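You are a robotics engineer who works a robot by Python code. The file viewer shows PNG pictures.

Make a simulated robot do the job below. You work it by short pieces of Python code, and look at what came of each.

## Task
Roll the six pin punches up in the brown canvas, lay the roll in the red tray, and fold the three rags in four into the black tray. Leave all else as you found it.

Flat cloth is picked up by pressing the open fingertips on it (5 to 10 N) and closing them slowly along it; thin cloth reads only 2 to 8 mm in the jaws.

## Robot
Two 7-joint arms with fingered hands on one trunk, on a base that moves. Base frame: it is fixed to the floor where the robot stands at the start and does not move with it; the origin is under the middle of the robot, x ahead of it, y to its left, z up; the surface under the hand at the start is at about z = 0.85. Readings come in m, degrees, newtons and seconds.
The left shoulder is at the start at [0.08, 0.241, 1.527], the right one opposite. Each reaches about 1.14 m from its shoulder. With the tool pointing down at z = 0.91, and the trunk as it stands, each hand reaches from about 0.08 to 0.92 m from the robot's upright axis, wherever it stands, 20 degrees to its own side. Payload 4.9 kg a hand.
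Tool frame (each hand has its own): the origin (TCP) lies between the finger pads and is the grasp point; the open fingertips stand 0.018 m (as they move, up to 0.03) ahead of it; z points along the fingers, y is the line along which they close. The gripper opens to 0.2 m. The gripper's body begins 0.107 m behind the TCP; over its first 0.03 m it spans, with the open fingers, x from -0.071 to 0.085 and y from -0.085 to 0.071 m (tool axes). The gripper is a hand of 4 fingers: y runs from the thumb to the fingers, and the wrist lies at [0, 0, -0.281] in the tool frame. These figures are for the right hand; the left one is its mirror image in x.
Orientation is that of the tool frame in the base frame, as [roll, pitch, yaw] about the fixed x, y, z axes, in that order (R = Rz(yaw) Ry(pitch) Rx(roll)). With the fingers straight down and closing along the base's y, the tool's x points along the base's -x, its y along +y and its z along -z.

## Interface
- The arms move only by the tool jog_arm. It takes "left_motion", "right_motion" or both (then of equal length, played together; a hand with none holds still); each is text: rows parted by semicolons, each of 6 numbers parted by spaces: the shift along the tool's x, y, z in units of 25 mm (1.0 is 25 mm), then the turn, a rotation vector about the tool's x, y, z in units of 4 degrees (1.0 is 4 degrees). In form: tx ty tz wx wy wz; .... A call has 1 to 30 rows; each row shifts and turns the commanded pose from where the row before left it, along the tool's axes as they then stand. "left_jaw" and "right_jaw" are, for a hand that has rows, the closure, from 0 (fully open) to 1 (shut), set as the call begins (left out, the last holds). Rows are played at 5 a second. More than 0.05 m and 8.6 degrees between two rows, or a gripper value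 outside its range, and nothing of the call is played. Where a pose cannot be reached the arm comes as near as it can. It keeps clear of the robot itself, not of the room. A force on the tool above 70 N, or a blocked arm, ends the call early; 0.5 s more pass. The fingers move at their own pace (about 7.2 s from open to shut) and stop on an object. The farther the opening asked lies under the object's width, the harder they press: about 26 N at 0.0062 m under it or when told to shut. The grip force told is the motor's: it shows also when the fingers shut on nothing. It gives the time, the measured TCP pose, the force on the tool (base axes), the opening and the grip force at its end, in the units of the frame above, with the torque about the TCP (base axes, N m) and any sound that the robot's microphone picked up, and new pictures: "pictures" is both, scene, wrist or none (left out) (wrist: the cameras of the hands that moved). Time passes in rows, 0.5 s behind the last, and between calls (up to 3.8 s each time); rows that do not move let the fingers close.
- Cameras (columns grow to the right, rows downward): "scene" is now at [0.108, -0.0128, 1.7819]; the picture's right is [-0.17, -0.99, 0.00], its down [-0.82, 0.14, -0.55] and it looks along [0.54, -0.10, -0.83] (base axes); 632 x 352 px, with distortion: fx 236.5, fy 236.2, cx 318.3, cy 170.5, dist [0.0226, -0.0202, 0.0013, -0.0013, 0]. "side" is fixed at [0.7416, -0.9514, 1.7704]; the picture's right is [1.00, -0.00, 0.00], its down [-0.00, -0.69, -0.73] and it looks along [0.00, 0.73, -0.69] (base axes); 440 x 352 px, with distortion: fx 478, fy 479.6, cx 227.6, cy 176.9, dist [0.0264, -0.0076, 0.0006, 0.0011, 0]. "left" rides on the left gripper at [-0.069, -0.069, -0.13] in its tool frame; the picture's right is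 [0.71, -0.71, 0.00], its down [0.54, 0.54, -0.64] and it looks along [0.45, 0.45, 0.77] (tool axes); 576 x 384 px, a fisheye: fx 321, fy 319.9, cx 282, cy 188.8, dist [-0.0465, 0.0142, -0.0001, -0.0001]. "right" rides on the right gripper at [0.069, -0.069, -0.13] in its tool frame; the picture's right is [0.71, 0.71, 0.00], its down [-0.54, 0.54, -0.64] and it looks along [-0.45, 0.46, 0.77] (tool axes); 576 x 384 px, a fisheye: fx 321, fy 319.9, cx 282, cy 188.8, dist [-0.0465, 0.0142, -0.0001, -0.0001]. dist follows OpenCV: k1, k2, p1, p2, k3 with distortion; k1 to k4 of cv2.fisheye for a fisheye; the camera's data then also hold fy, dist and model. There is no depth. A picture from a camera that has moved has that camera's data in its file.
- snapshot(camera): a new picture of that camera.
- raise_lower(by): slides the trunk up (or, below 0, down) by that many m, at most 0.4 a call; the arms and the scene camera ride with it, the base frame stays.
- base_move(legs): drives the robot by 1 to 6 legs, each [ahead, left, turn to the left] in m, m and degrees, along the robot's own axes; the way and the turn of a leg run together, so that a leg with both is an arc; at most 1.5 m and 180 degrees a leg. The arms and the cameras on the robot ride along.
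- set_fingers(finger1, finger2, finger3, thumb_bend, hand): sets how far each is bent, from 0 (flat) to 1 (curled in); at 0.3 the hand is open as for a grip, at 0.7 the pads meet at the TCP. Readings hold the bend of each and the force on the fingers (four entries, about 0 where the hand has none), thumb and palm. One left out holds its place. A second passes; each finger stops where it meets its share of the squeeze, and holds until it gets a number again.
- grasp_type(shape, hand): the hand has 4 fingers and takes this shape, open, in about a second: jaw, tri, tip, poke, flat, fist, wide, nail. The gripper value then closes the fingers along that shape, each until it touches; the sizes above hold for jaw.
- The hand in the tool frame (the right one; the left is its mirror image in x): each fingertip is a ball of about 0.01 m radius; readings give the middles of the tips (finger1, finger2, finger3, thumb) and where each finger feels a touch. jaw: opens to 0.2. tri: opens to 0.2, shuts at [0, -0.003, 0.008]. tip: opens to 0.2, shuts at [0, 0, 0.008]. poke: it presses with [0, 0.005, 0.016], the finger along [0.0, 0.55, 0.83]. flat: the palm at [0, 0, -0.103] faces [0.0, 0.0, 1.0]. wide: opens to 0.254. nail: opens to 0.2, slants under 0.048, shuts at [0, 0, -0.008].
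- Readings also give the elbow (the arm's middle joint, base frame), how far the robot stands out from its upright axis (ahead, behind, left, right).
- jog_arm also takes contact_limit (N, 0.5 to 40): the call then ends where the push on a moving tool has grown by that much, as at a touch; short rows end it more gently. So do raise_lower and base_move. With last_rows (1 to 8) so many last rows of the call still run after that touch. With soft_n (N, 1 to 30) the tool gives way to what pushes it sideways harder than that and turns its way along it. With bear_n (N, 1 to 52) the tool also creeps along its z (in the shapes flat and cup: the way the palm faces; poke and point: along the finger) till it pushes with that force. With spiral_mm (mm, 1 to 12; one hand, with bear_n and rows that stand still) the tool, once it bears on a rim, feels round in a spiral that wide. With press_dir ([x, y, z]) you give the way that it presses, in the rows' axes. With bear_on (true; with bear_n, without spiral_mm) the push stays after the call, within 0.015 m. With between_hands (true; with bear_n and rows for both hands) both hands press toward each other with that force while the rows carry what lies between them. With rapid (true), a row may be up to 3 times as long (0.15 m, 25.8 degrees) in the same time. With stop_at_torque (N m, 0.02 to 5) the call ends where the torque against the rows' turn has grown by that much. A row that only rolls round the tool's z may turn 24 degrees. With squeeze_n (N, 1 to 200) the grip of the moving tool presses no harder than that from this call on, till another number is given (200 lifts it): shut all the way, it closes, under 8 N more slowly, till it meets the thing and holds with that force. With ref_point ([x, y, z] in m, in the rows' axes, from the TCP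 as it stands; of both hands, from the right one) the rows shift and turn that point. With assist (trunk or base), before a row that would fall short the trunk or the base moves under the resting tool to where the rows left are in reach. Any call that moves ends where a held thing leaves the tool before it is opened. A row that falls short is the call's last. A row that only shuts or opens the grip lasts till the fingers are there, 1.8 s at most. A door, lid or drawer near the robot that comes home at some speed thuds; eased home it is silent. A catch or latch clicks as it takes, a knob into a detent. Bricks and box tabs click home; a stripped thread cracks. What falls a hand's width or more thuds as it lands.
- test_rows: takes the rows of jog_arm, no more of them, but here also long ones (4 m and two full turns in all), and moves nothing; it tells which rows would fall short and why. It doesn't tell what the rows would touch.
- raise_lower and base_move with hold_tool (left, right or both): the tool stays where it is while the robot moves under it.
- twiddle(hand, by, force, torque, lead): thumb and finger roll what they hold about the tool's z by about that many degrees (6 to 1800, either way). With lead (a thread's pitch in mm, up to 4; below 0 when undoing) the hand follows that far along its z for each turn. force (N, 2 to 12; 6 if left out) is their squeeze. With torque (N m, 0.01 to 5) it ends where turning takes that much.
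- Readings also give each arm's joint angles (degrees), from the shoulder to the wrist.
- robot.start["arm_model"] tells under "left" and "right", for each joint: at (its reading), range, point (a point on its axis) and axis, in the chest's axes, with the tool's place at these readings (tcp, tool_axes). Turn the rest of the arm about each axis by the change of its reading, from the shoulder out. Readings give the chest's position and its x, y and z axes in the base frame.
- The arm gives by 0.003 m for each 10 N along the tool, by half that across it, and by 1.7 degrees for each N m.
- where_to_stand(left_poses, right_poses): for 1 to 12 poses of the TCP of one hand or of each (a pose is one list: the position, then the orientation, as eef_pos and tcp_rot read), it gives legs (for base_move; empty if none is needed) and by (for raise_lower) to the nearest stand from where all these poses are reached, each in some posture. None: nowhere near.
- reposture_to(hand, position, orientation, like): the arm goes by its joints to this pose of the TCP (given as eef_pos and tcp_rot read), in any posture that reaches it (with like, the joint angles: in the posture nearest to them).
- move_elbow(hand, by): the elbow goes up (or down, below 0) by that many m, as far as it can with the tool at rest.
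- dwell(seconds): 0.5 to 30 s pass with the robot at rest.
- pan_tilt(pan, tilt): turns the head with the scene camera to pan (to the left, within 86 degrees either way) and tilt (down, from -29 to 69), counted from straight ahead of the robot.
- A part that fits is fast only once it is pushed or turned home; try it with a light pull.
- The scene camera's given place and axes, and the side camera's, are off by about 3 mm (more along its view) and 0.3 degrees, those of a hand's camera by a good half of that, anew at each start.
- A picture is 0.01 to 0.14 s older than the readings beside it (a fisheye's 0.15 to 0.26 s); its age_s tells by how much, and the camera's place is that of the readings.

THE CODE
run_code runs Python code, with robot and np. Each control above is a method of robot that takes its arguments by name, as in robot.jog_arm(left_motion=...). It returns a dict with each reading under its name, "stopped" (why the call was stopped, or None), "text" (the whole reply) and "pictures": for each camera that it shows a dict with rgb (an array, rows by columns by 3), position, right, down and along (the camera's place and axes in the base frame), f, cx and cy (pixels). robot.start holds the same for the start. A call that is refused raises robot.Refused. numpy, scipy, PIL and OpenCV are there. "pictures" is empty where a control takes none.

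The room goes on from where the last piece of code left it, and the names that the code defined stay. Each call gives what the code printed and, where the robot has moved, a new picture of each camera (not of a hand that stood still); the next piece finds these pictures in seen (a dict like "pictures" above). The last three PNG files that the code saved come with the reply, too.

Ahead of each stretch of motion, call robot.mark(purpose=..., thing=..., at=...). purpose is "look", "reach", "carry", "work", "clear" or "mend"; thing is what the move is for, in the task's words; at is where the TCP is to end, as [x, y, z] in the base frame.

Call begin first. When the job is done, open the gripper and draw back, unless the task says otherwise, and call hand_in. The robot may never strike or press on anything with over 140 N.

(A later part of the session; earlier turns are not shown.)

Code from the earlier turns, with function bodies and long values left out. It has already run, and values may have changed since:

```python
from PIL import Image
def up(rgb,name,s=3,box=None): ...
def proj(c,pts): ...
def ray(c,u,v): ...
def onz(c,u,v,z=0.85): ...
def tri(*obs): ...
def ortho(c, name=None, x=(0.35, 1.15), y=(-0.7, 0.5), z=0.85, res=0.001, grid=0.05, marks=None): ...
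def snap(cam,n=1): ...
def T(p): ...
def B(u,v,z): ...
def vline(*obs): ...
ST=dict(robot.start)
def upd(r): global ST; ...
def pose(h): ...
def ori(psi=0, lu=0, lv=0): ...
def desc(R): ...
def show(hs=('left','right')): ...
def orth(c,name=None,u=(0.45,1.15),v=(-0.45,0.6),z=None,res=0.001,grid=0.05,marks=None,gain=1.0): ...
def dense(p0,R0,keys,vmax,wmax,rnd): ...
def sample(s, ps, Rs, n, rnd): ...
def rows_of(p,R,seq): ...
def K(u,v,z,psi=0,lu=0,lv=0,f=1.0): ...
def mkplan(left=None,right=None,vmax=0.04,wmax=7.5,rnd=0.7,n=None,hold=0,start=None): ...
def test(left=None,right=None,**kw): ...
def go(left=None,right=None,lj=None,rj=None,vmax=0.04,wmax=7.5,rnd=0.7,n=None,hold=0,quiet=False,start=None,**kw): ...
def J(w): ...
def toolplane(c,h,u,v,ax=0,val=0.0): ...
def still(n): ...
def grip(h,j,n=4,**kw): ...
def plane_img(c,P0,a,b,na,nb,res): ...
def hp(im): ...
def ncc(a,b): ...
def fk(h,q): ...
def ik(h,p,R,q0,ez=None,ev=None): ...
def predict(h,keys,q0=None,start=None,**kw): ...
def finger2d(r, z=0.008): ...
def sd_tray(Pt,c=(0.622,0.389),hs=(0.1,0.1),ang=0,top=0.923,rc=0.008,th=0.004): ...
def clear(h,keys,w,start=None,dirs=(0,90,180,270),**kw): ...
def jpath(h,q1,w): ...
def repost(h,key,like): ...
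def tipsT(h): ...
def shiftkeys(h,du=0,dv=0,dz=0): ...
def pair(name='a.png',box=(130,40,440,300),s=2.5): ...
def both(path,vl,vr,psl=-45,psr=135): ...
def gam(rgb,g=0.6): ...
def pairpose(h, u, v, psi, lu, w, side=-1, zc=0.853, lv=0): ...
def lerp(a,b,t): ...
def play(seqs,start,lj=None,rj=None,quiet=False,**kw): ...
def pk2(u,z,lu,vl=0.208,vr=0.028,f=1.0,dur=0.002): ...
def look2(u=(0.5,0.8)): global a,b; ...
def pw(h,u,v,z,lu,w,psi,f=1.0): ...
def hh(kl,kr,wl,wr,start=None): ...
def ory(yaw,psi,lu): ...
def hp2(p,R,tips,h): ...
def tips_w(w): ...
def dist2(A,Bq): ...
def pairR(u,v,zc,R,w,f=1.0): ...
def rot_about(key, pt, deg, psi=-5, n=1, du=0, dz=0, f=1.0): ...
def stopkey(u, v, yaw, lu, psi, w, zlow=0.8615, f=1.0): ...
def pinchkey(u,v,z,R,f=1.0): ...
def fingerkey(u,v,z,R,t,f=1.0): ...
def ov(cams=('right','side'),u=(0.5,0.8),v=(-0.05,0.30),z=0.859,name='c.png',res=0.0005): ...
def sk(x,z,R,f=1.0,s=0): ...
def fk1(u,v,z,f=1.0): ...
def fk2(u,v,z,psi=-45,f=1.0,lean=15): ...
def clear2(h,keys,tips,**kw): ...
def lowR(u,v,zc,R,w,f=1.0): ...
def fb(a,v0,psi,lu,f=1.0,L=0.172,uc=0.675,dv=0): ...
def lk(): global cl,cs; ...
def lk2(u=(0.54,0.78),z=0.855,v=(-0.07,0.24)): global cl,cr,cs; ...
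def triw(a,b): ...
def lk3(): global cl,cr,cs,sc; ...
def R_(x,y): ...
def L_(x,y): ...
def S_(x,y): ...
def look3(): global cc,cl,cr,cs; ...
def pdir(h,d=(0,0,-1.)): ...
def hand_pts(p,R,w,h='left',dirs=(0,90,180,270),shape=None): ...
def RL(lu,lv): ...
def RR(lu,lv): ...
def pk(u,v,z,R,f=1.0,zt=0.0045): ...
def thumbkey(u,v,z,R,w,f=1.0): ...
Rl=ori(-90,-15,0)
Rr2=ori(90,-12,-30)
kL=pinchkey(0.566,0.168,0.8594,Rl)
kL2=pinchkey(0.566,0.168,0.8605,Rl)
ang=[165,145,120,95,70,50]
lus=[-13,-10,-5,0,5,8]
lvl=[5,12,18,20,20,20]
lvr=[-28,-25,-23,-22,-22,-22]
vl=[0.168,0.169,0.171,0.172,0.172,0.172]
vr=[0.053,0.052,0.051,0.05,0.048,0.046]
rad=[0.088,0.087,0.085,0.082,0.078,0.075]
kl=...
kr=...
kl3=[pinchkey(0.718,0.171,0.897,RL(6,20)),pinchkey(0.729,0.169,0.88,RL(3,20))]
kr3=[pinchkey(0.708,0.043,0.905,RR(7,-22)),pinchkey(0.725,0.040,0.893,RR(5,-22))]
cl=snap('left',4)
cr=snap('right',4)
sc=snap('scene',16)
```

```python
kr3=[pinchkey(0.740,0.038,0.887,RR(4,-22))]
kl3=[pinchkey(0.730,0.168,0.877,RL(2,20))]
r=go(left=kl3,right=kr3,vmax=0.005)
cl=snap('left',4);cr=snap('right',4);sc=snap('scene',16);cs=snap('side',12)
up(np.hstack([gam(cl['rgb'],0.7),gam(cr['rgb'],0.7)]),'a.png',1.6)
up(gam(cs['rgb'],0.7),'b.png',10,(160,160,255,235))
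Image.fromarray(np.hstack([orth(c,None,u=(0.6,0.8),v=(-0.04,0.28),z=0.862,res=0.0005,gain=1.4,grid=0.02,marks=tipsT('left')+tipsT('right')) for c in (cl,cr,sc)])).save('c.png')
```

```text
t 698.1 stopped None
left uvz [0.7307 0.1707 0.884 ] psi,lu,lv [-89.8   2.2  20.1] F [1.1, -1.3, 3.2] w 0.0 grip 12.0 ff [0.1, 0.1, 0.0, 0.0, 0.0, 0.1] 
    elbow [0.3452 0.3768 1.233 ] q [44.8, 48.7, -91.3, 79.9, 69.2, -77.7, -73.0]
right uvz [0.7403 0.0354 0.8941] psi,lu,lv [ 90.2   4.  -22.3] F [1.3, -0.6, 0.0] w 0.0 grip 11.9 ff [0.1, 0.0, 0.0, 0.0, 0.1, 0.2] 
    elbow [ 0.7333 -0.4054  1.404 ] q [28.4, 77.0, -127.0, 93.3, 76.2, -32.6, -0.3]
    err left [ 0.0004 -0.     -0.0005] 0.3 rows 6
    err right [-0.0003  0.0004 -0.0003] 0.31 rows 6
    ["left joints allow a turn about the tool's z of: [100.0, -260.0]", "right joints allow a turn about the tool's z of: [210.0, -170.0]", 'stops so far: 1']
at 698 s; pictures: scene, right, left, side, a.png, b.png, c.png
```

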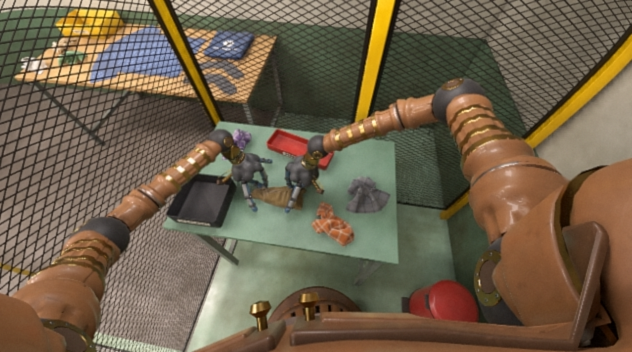

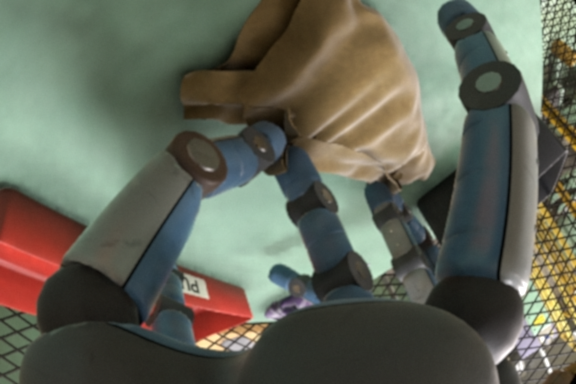

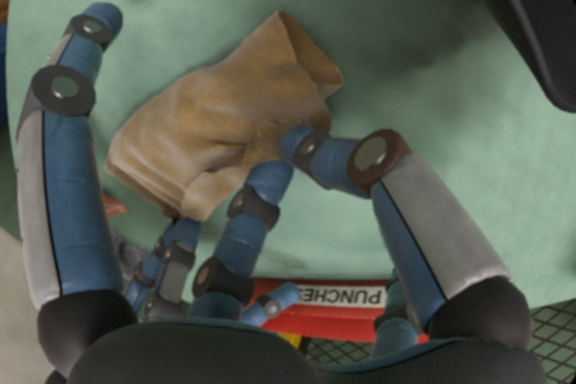

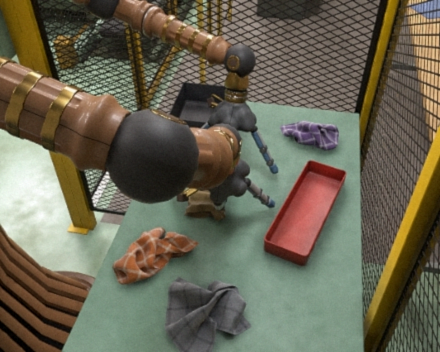

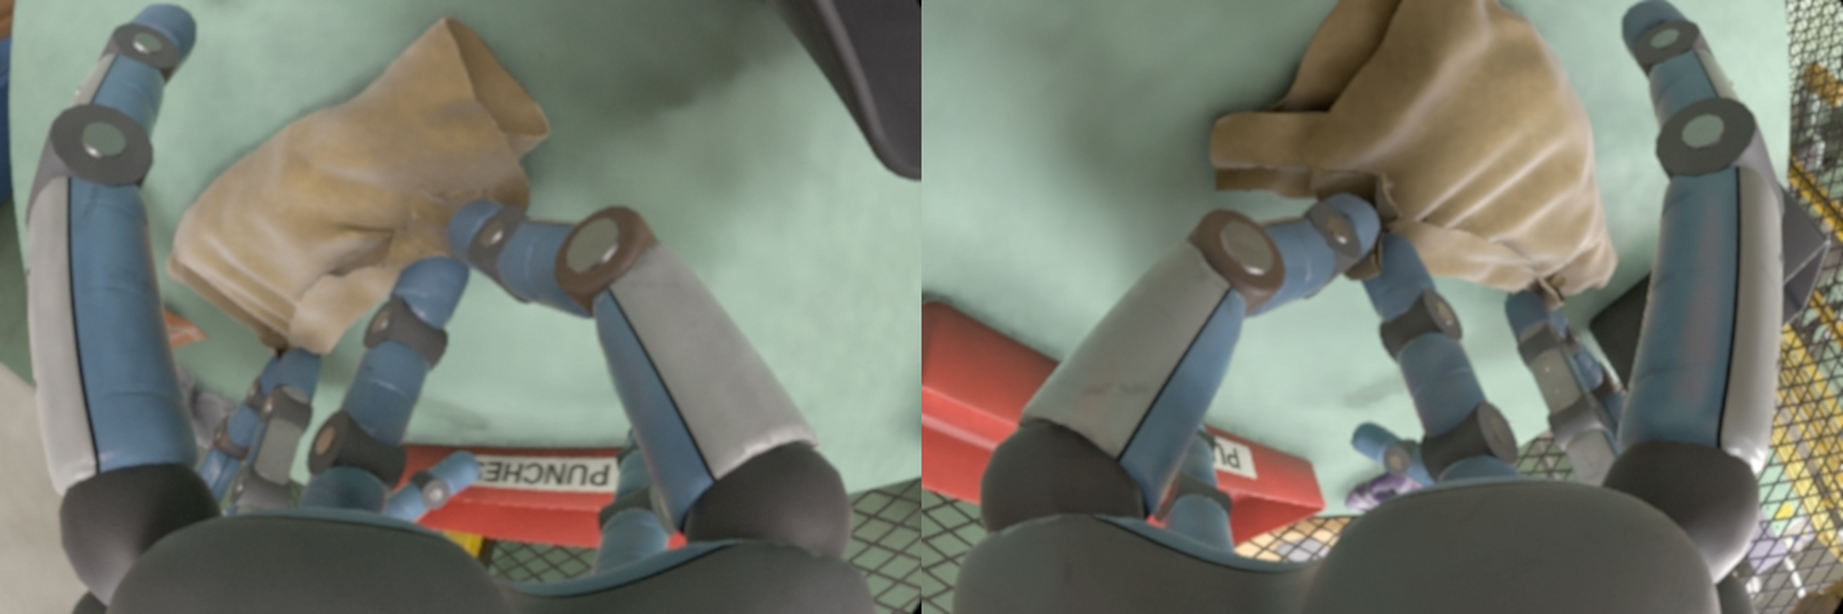

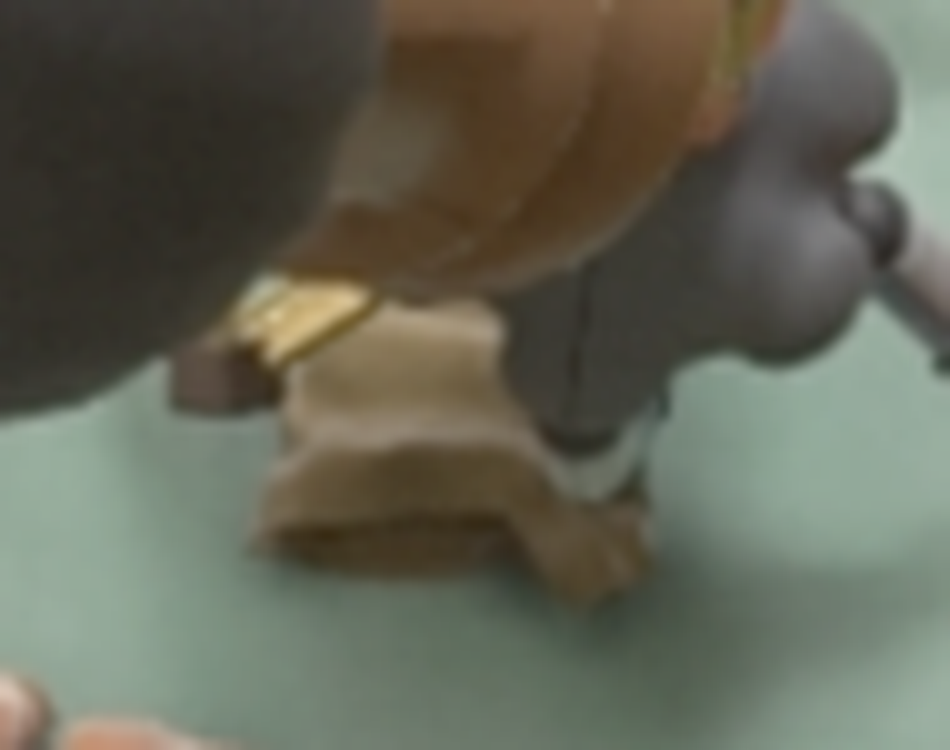

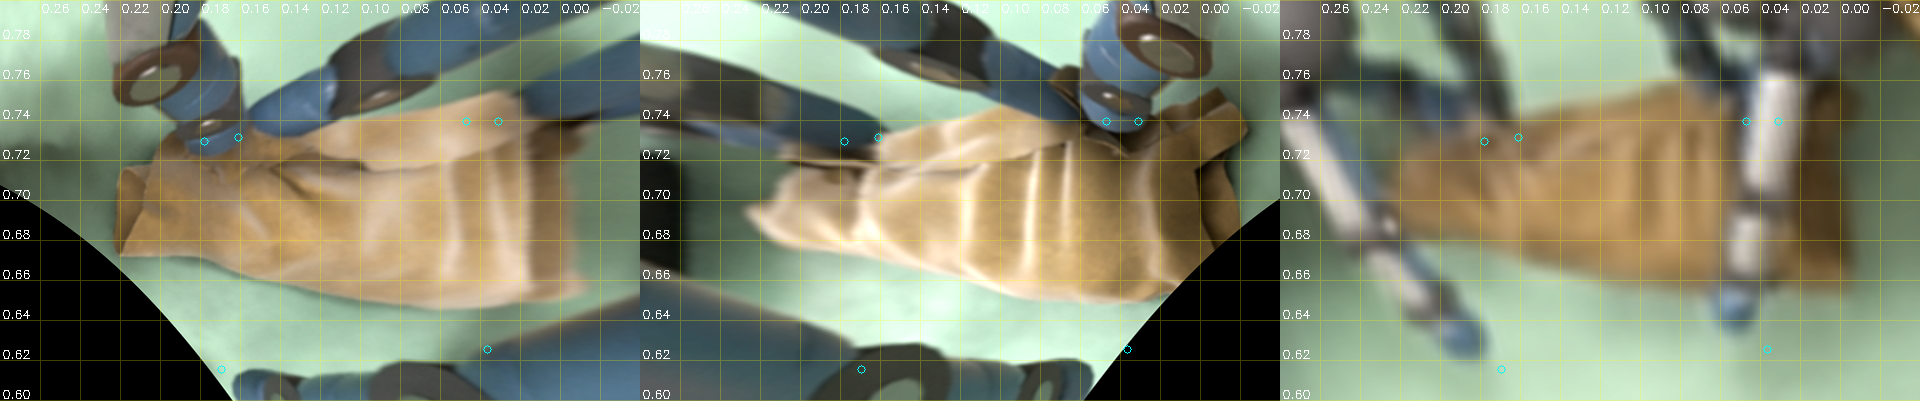

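```python
robot.mark(purpose='clear',thing='brown canvas',at=[float(x) for x in B(0.70,0.08,0.975)])
kl4=[pinchkey(0.733,0.168,0.879,RL(2,18),0.08),pinchkey(0.741,0.172,0.885,RL(0,17),0.4),pinchkey(0.745,0.18,0.92,RL(0,14)),pinchkey(0.76,0.25,0.99,RL(0,5)),K(0.79,0.32,1.03,-90)]
kr4=[pinchkey(0.741,0.038,0.889,RR(0,-21),0.08),pinchkey(0.743,0.037,0.897,RR(-4,-19),0.4),pinchkey(0.74,0.035,0.93,RR(-3,-15)),pinchkey(0.72,0.05,0.96,ori(105,0,-5)),K(0.695,0.085,0.975,130)]
hh(kl4,kr4,0.035,0.035);clear('left',kl4,0.035);clear('right',kr4,0.035);predict('left',kl4)
r=go(left=kl4,right=kr4,lj=J(0.035),rj=J(0.035),vmax=0.02,wmax=6)
r=upd(robot.grasp_type(shape='jaw',hand='right'))
cl=snap('left',4);cr=snap('right',4);sc=snap('scene',16);cs=snap('side',12)
up(np.hstack([gam(cl['rgb'],0.7),gam(cr['rgb'],0.7)]),'a.png',1.6)
up(gam(cs['rgb'],0.7),'b.png',10,(160,140,255,235))
Image.fromarray(np.hstack([orth(c,None,u=(0.6,0.8),v=(-0.04,0.28),z=0.862,res=0.0005,gain=1.4,grid=0.02) for c in (cl,cr,cs)])).save('c.png')
```

```text
hand-hand mm [19. 19. 18. 17. 16. 16. 16. 17. 24. 33. 44. 59. 78. 90. 85. 83. 83.]
left clearance mm black,red,table,lfence,bfence [ 27.   40.6   5.9 154.  183.5] at rows [ 0  4  0 11 11]
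right clearance mm black,red,table,lfence,bfence [145.9  -1.6  14.9 375.7 232.4] at rows [16  0  0 16  7]
left pred elbow v range 0.3753 0.4315 end [0.3915 0.4315 1.3419] q [ 42.  65. -88.  81.  65. -88. -69.] maxerr 0.0
t 703.0 stopped None
left uvz [0.7902 0.3207 1.0305] psi,lu,lv [-90.    0.1   0.1] F [-0.2, -3.0, 0.8] w 0.0347 grip 0.0 ff [0.1, 0.0, 0.0, 0.0, 0.0, 0.0] 
    elbow [0.3868 0.4331 1.344 ] q [43.1, 65.3, -88.3, 82.8, 65.1, -88.4, -68.4]
right uvz [0.6962 0.0856 0.9755] psi,lu,lv [129.7   0.2   0.3] F [1.1, 0.9, -0.9] w 0.035 grip 0.1 ff [0.1, 0.1, 0.0, 0.0, 0.0, 0.0] 
    elbow [ 0.739 -0.258  1.492] q [9.1, 88.1, -124.0, 94.0, 84.9, -56.4, -24.6]
    err left [0.0002 0.0007 0.0005] 0.14 rows 22
    err right [0.0012 0.0006 0.0005] 0.44 rows 22
    ["left joints allow a turn about the tool's z of: [100.0, -280.0]", "right joints allow a turn about the tool's z of: [200.0, -140.0]", 'stops so far: 1']
at 704 s; pictures: scene, right, left, side, a.png, b.png, c.png
```

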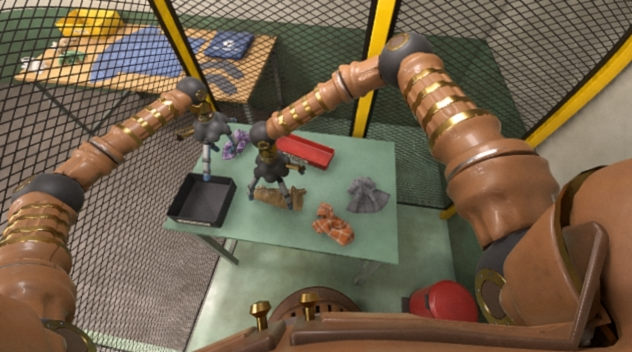

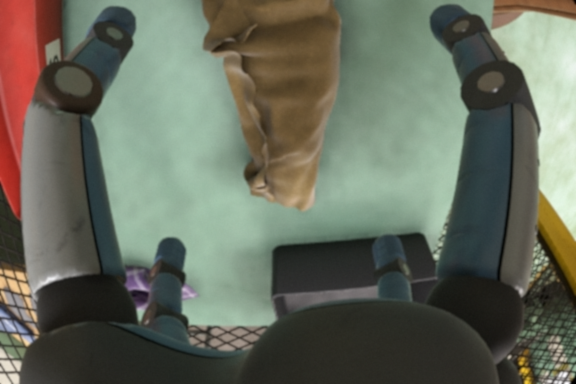

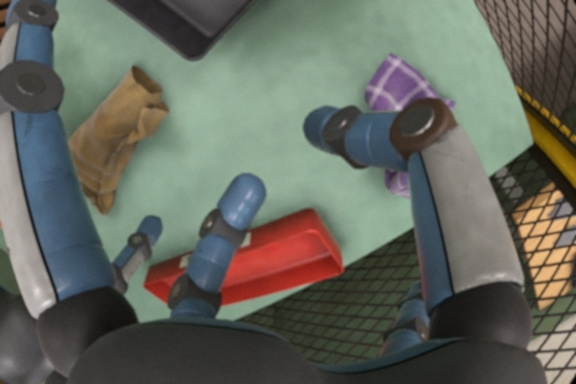

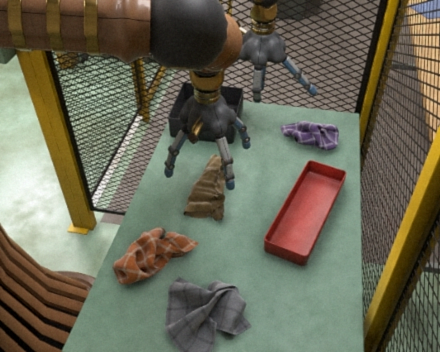

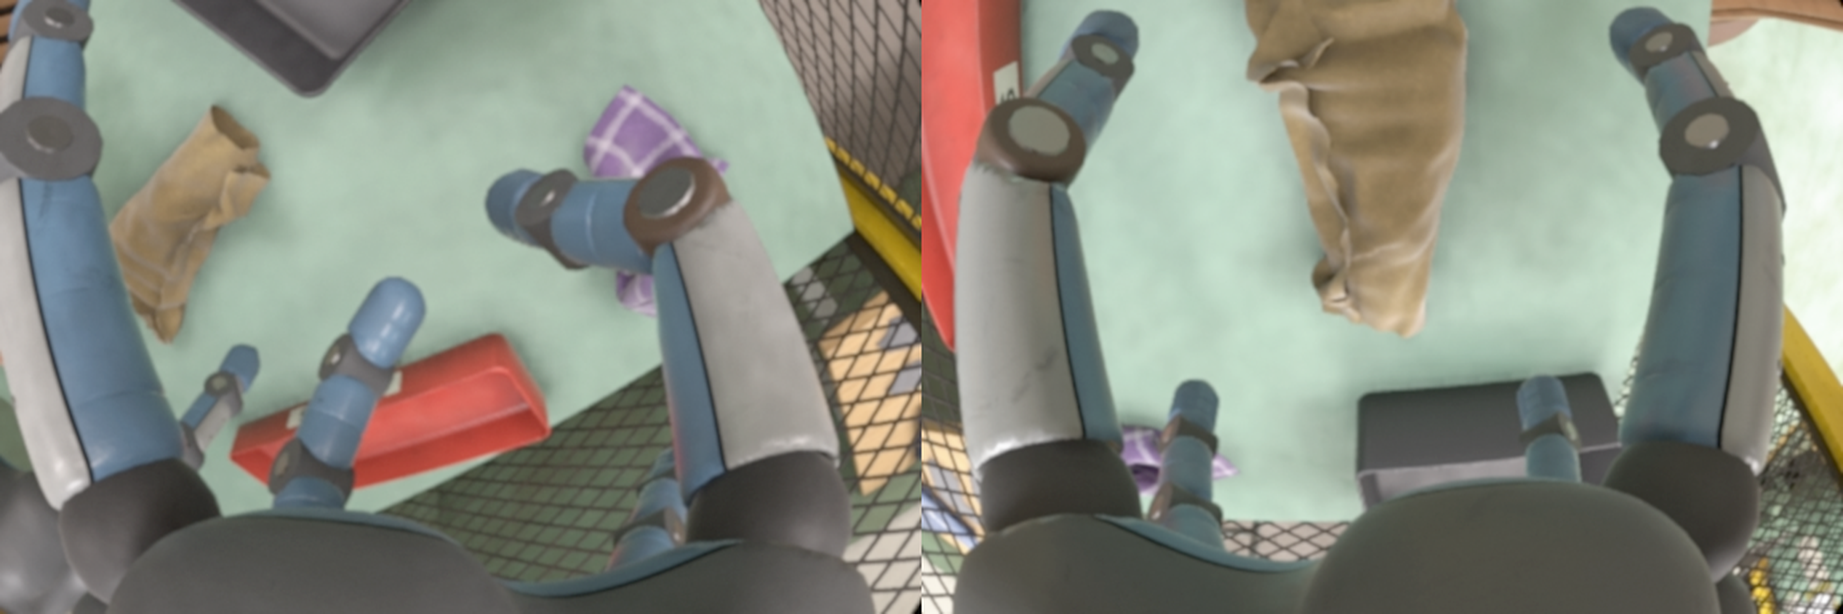

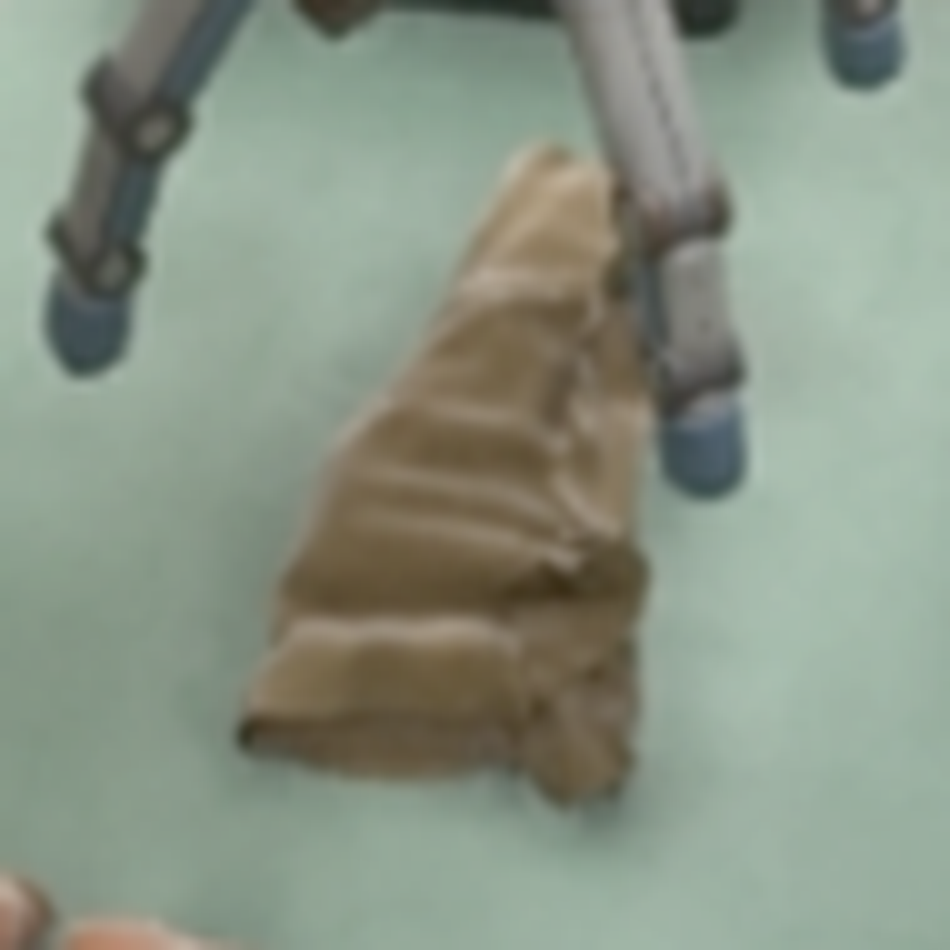

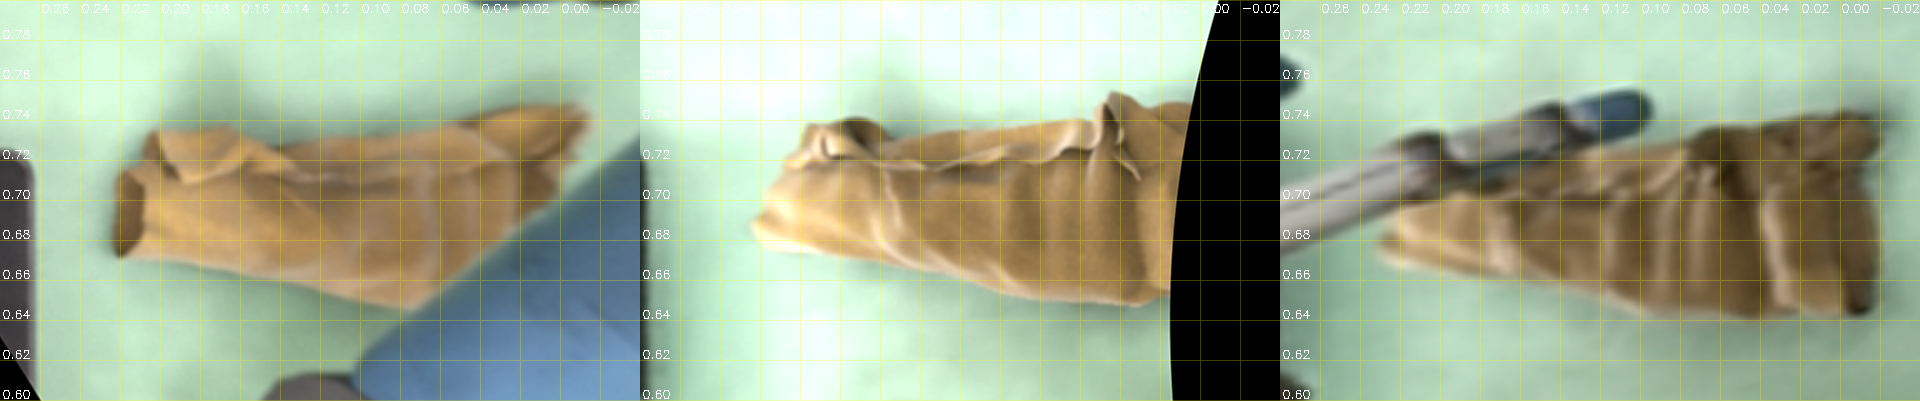

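```python
robot.mark(purpose='reach',thing='canvas roll',at=[float(x) for x in B(0.693,0.10,0.867)])
kg=K(0.693,0.10,0.8635,133)
r=go(right=[K(0.693,0.098,0.92,133),K(0.693,0.10,0.885,133)],rj=J(0.138),n=12,quiet=True)
r=go(right=[K(0.693,0.10,0.873,133),(kg[0],kg[1],0.4)],vmax=0.01,hold=2)
print(ST['right_fingertips'],ST['right_mean force']);print(tipsT('right'))
cr=snap('right',4);up(gam(cr['rgb'],0.7),'a.png',2)
Image.fromarray(np.hstack([orth(c,None,u=(0.6,0.8),v=(-0.04,0.28),z=0.86,res=0.0005,gain=1.4,grid=0.02,marks=tipsT('right')) for c in (snap('left',4),cr,snap('side',8))])).save('c.png')
```

```text
t 708.9 stopped None
right uvz [0.6937 0.1011 0.8691] psi,lu,lv [133.4  -0.   -0.3] F [-1.1, 0.5, 16.7] w 0.1373 grip 0.1 ff [7.8, 0.0, 8.6, 0.0, 0.0, 0.0] 
    elbow [ 0.7161 -0.2266  1.412 ] q [4.3, 77.9, -127.2, 81.2, 81.1, -51.6, -31.2]
    err right [0.0007 0.0011 0.0056] 0.49 rows 8
    ["right joints allow a turn about the tool's z of: [240.0, -140.0]", 'stops so far: 1']
[[0.0789, -0.0002, 0.0079], [0.0002, 0.0784, 0.0077], [-0.0778, -0.0005, 0.0083], [-0.0003, -0.079, 0.0081]] [-0.36, 1.05, 16.58]
[array([0.6365, 0.0467, 0.8609]), array([0.6397, 0.1579, 0.8617]), array([0.7506, 0.1542, 0.8611]), array([0.7482, 0.0439, 0.8607])]
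at 709 s; pictures: scene, right, side, a.png, c.png
```

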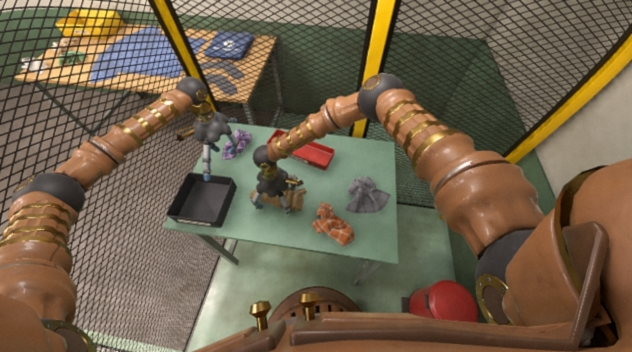

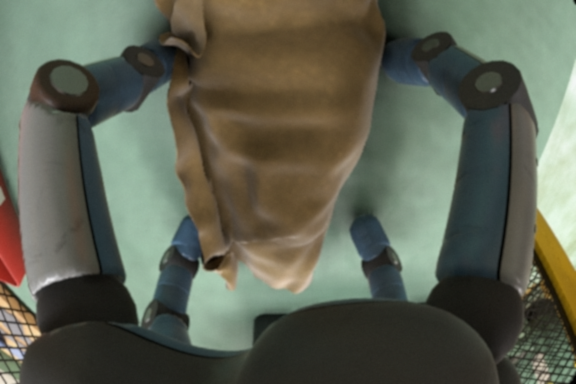

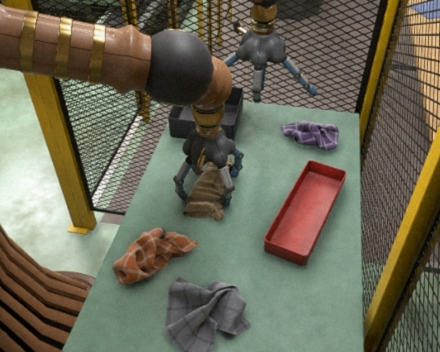

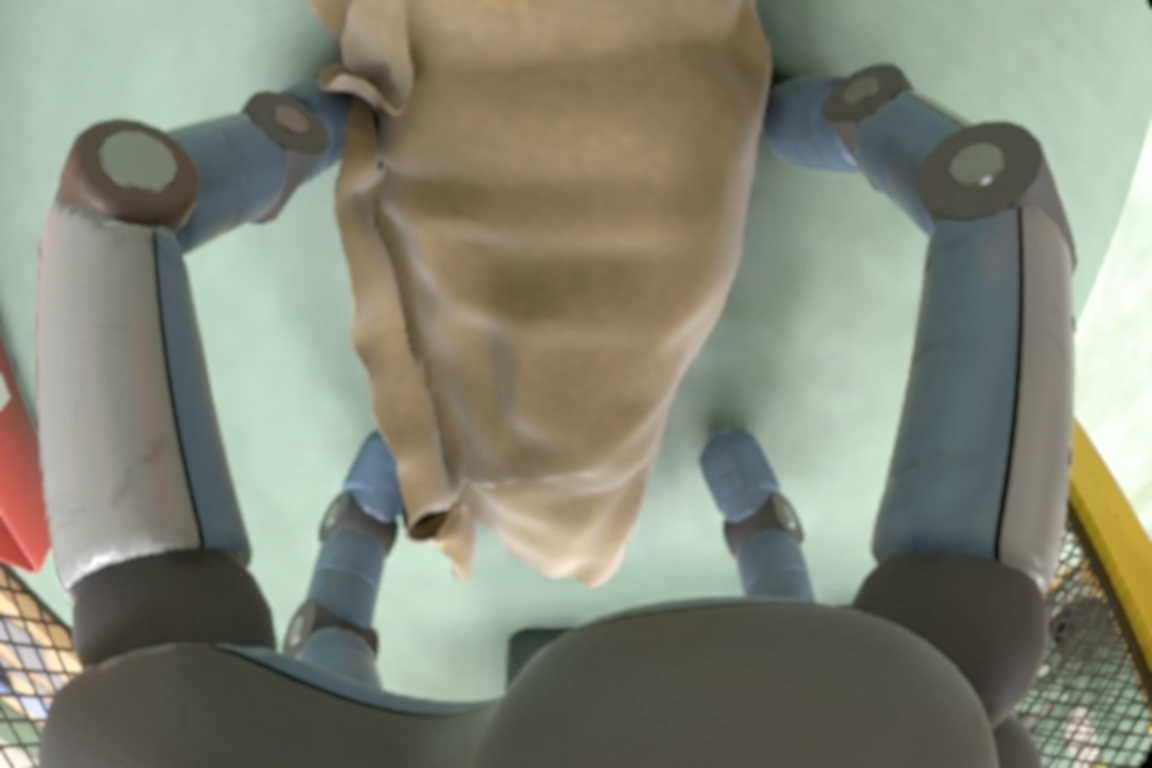

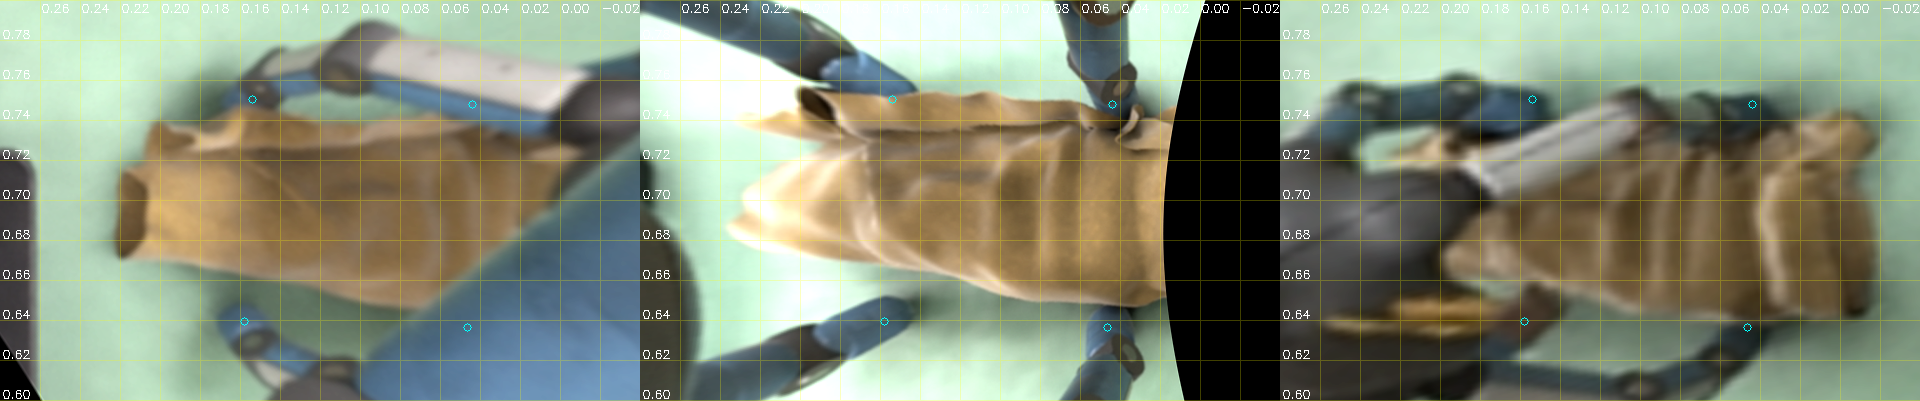

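```python
def st():
    print('  tipsT',np.round(tipsT('right'),4).tolist(),'\n  bend',ST['right_bend'],'touch',ST['right_touch'] if 'right_touch:' in ST['text'] else None,'meanF',ST['right_mean force'])
r=grip('right',J(0.118),5,squeeze_n=14);st()
cr=snap('right',4);up(gam(cr['rgb'],0.7),'a.png',2)
```

```text
t 711.3 stopped None
right uvz [0.694  0.1006 0.869 ] psi,lu,lv [ 1.333e+02 -1.000e-01 -1.000e-01] F [-0.3, -0.5, 15.3] w 0.1 grip 0.6 ff [4.4, 2.3, 4.2, 0.0, 2.0, 0.0] 
    elbow [ 0.7159 -0.2256  1.412 ] q [4.2, 77.9, -127.2, 81.1, 81.2, -51.8, -31.1]
   tips [[0.0629, 0.0016, 0.0073], [0.0022, 0.0571, 0.0068], [-0.057, -0.0016, 0.0071], [0.0004, -0.0591, 0.0079]]
  tipsT [[0.6471, 0.0586, 0.8616], [0.6532, 0.1407, 0.8622], [0.7366, 0.1385, 0.862], [0.7342, 0.0573, 0.8611]] 
  bend [0.49, 0.51, 0.51, 0.5] touch [[0.0624, -0.0032, 0.0177], [-0.0038, 0.0565, 0.019], [-0.0562, 0.0027, 0.0191], [-0.0002, -0.063, 0.0189]] meanF [-1.29, 1.06, 14.42]
at 711 s; pictures: scene, right, side, a.png
```

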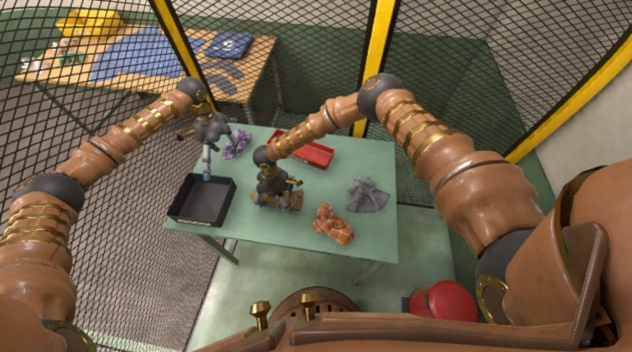

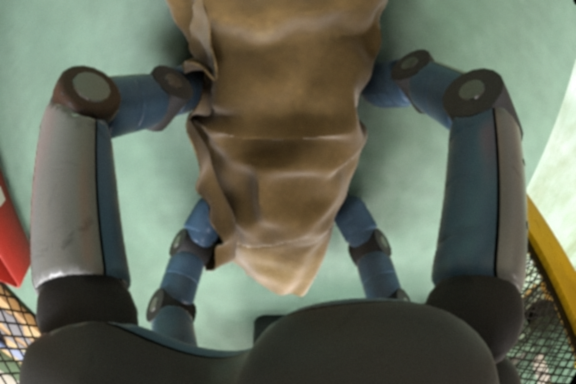

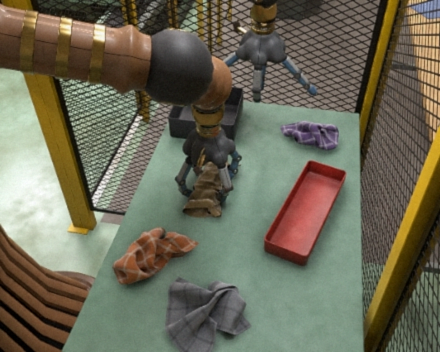

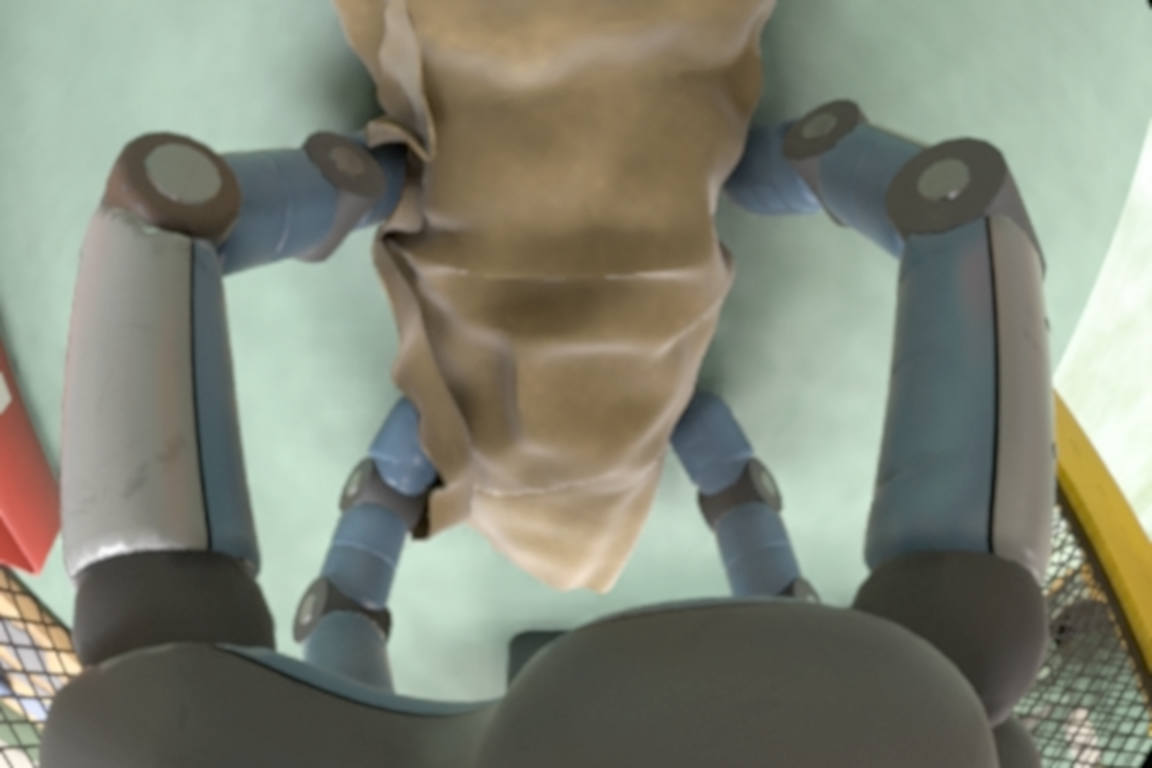

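```python
r=grip('right',J(0.086),4,squeeze_n=14);st()
cr=snap('right',4);up(gam(cr['rgb'],0.7),'a.png',2)
```

```text
t 712.7 stopped None
right uvz [0.694  0.1008 0.8686] psi,lu,lv [ 1.332e+02 -2.000e-01  1.000e-01] F [-0.2, -0.2, 14.9] w 0.0815 grip 1.1 ff [2.8, 1.6, 1.6, 0.0, 6.1, 0.0] 
    elbow [ 0.7157 -0.2247  1.412 ] q [4.0, 77.9, -127.3, 81.0, 81.1, -51.9, -30.9]
   tips [[0.0521, 0.003, 0.0068], [0.0016, 0.0466, 0.0077], [-0.0475, -0.0008, 0.0069], [0.0006, -0.0472, 0.0065]]
  tipsT [[0.654, 0.0673, 0.8617], [0.6609, 0.1337, 0.8607], [0.7292, 0.1327, 0.8618], [0.7259, 0.066, 0.8623]] 
  bend [0.54, 0.56, 0.55, 0.54] touch [[0.0501, -0.0021, 0.0167], [-0.0038, 0.0452, 0.0188], [-0.0462, 0.0038, 0.0183], [0.0005, -0.051, 0.0181]] meanF [-0.15, -0.49, 13.98]
at 713 s; pictures: scene, right, side, a.png
```

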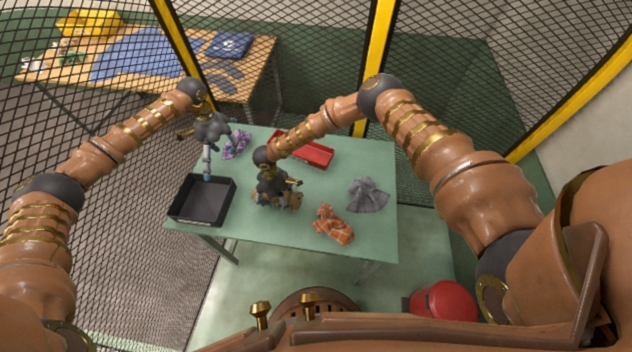

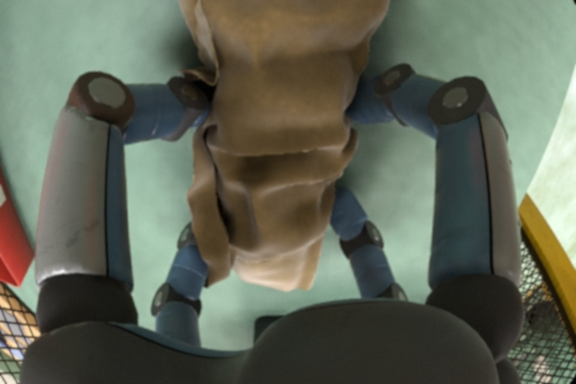

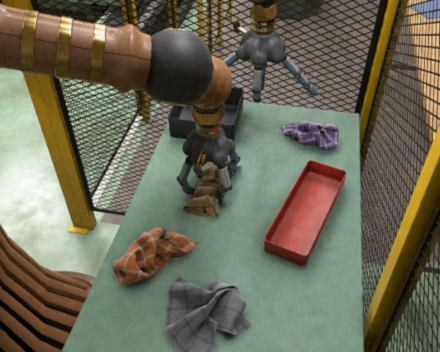

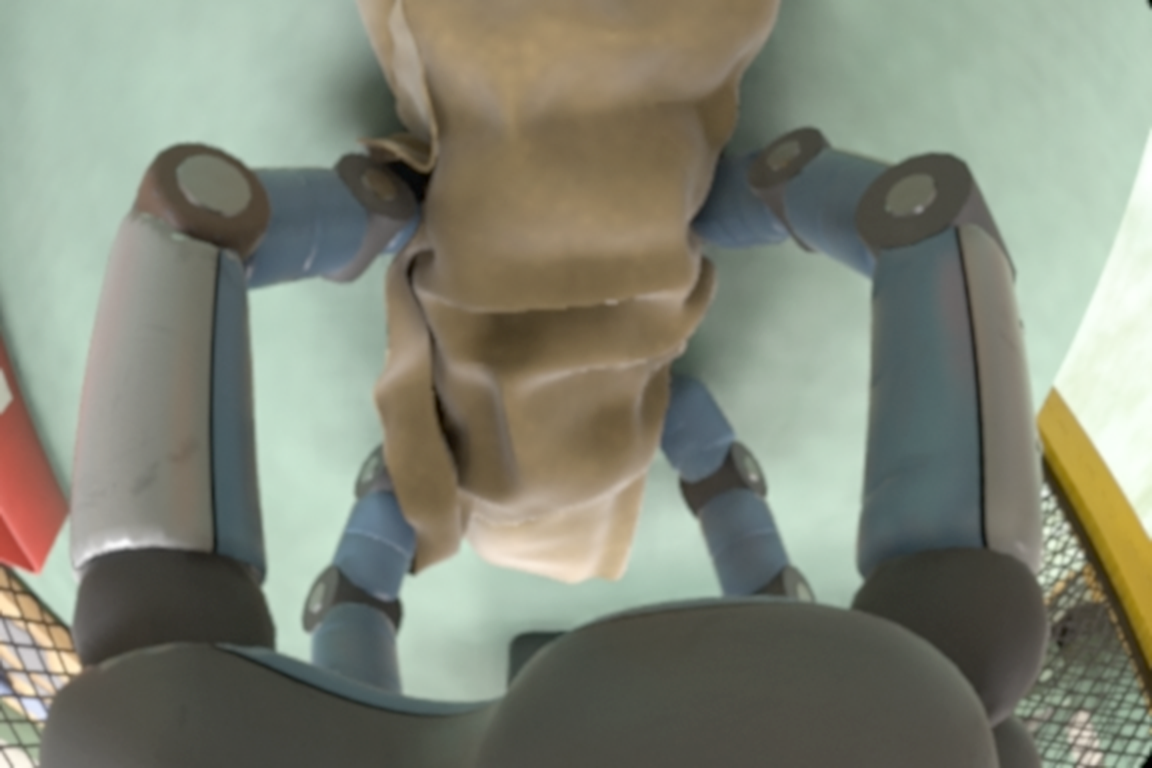

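```python
r=grip('right',J(0.070),4,squeeze_n=14);st()
cr=snap('right',4);up(gam(cr['rgb'],0.7),'a.png',2)
cs=snap('side',12);up(gam(cs['rgb'],0.7),'b.png',12,(165,145,245,230))
```

```text
t 714.3 stopped None
right uvz [0.6949 0.1005 0.8685] psi,lu,lv [ 1.334e+02 -3.000e-01 -1.000e-01] F [0.3, -1.8, 13.5] w 0.0759 grip 10.9 ff [2.0, 0.6, 0.5, 0.1, 1.0, 0.0] 
    elbow [ 0.7159 -0.2256  1.412 ] q [4.2, 77.9, -127.3, 81.1, 80.9, -51.7, -31.0]
   tips [[0.0472, 0.0067, 0.0059], [0.0051, 0.0418, 0.0052], [-0.0396, -0.0059, 0.0042], [-0.0006, -0.0461, 0.0067]]
  tipsT [[0.6561, 0.0729, 0.8623], [0.6625, 0.1274, 0.8632], [0.7278, 0.1234, 0.8645], [0.7271, 0.0674, 0.8619]] 
  bend [0.55, 0.58, 0.59, 0.55] touch [[0.0419, 0.0018, 0.0089], [0.0001, 0.0351, 0.0092], [-0.0341, -0.0001, 0.0094], [0.0037, -0.045, 0.0149]] meanF [0.37, -1.29, 13.87]
at 715 s; pictures: scene, right, side, a.png, b.png
```

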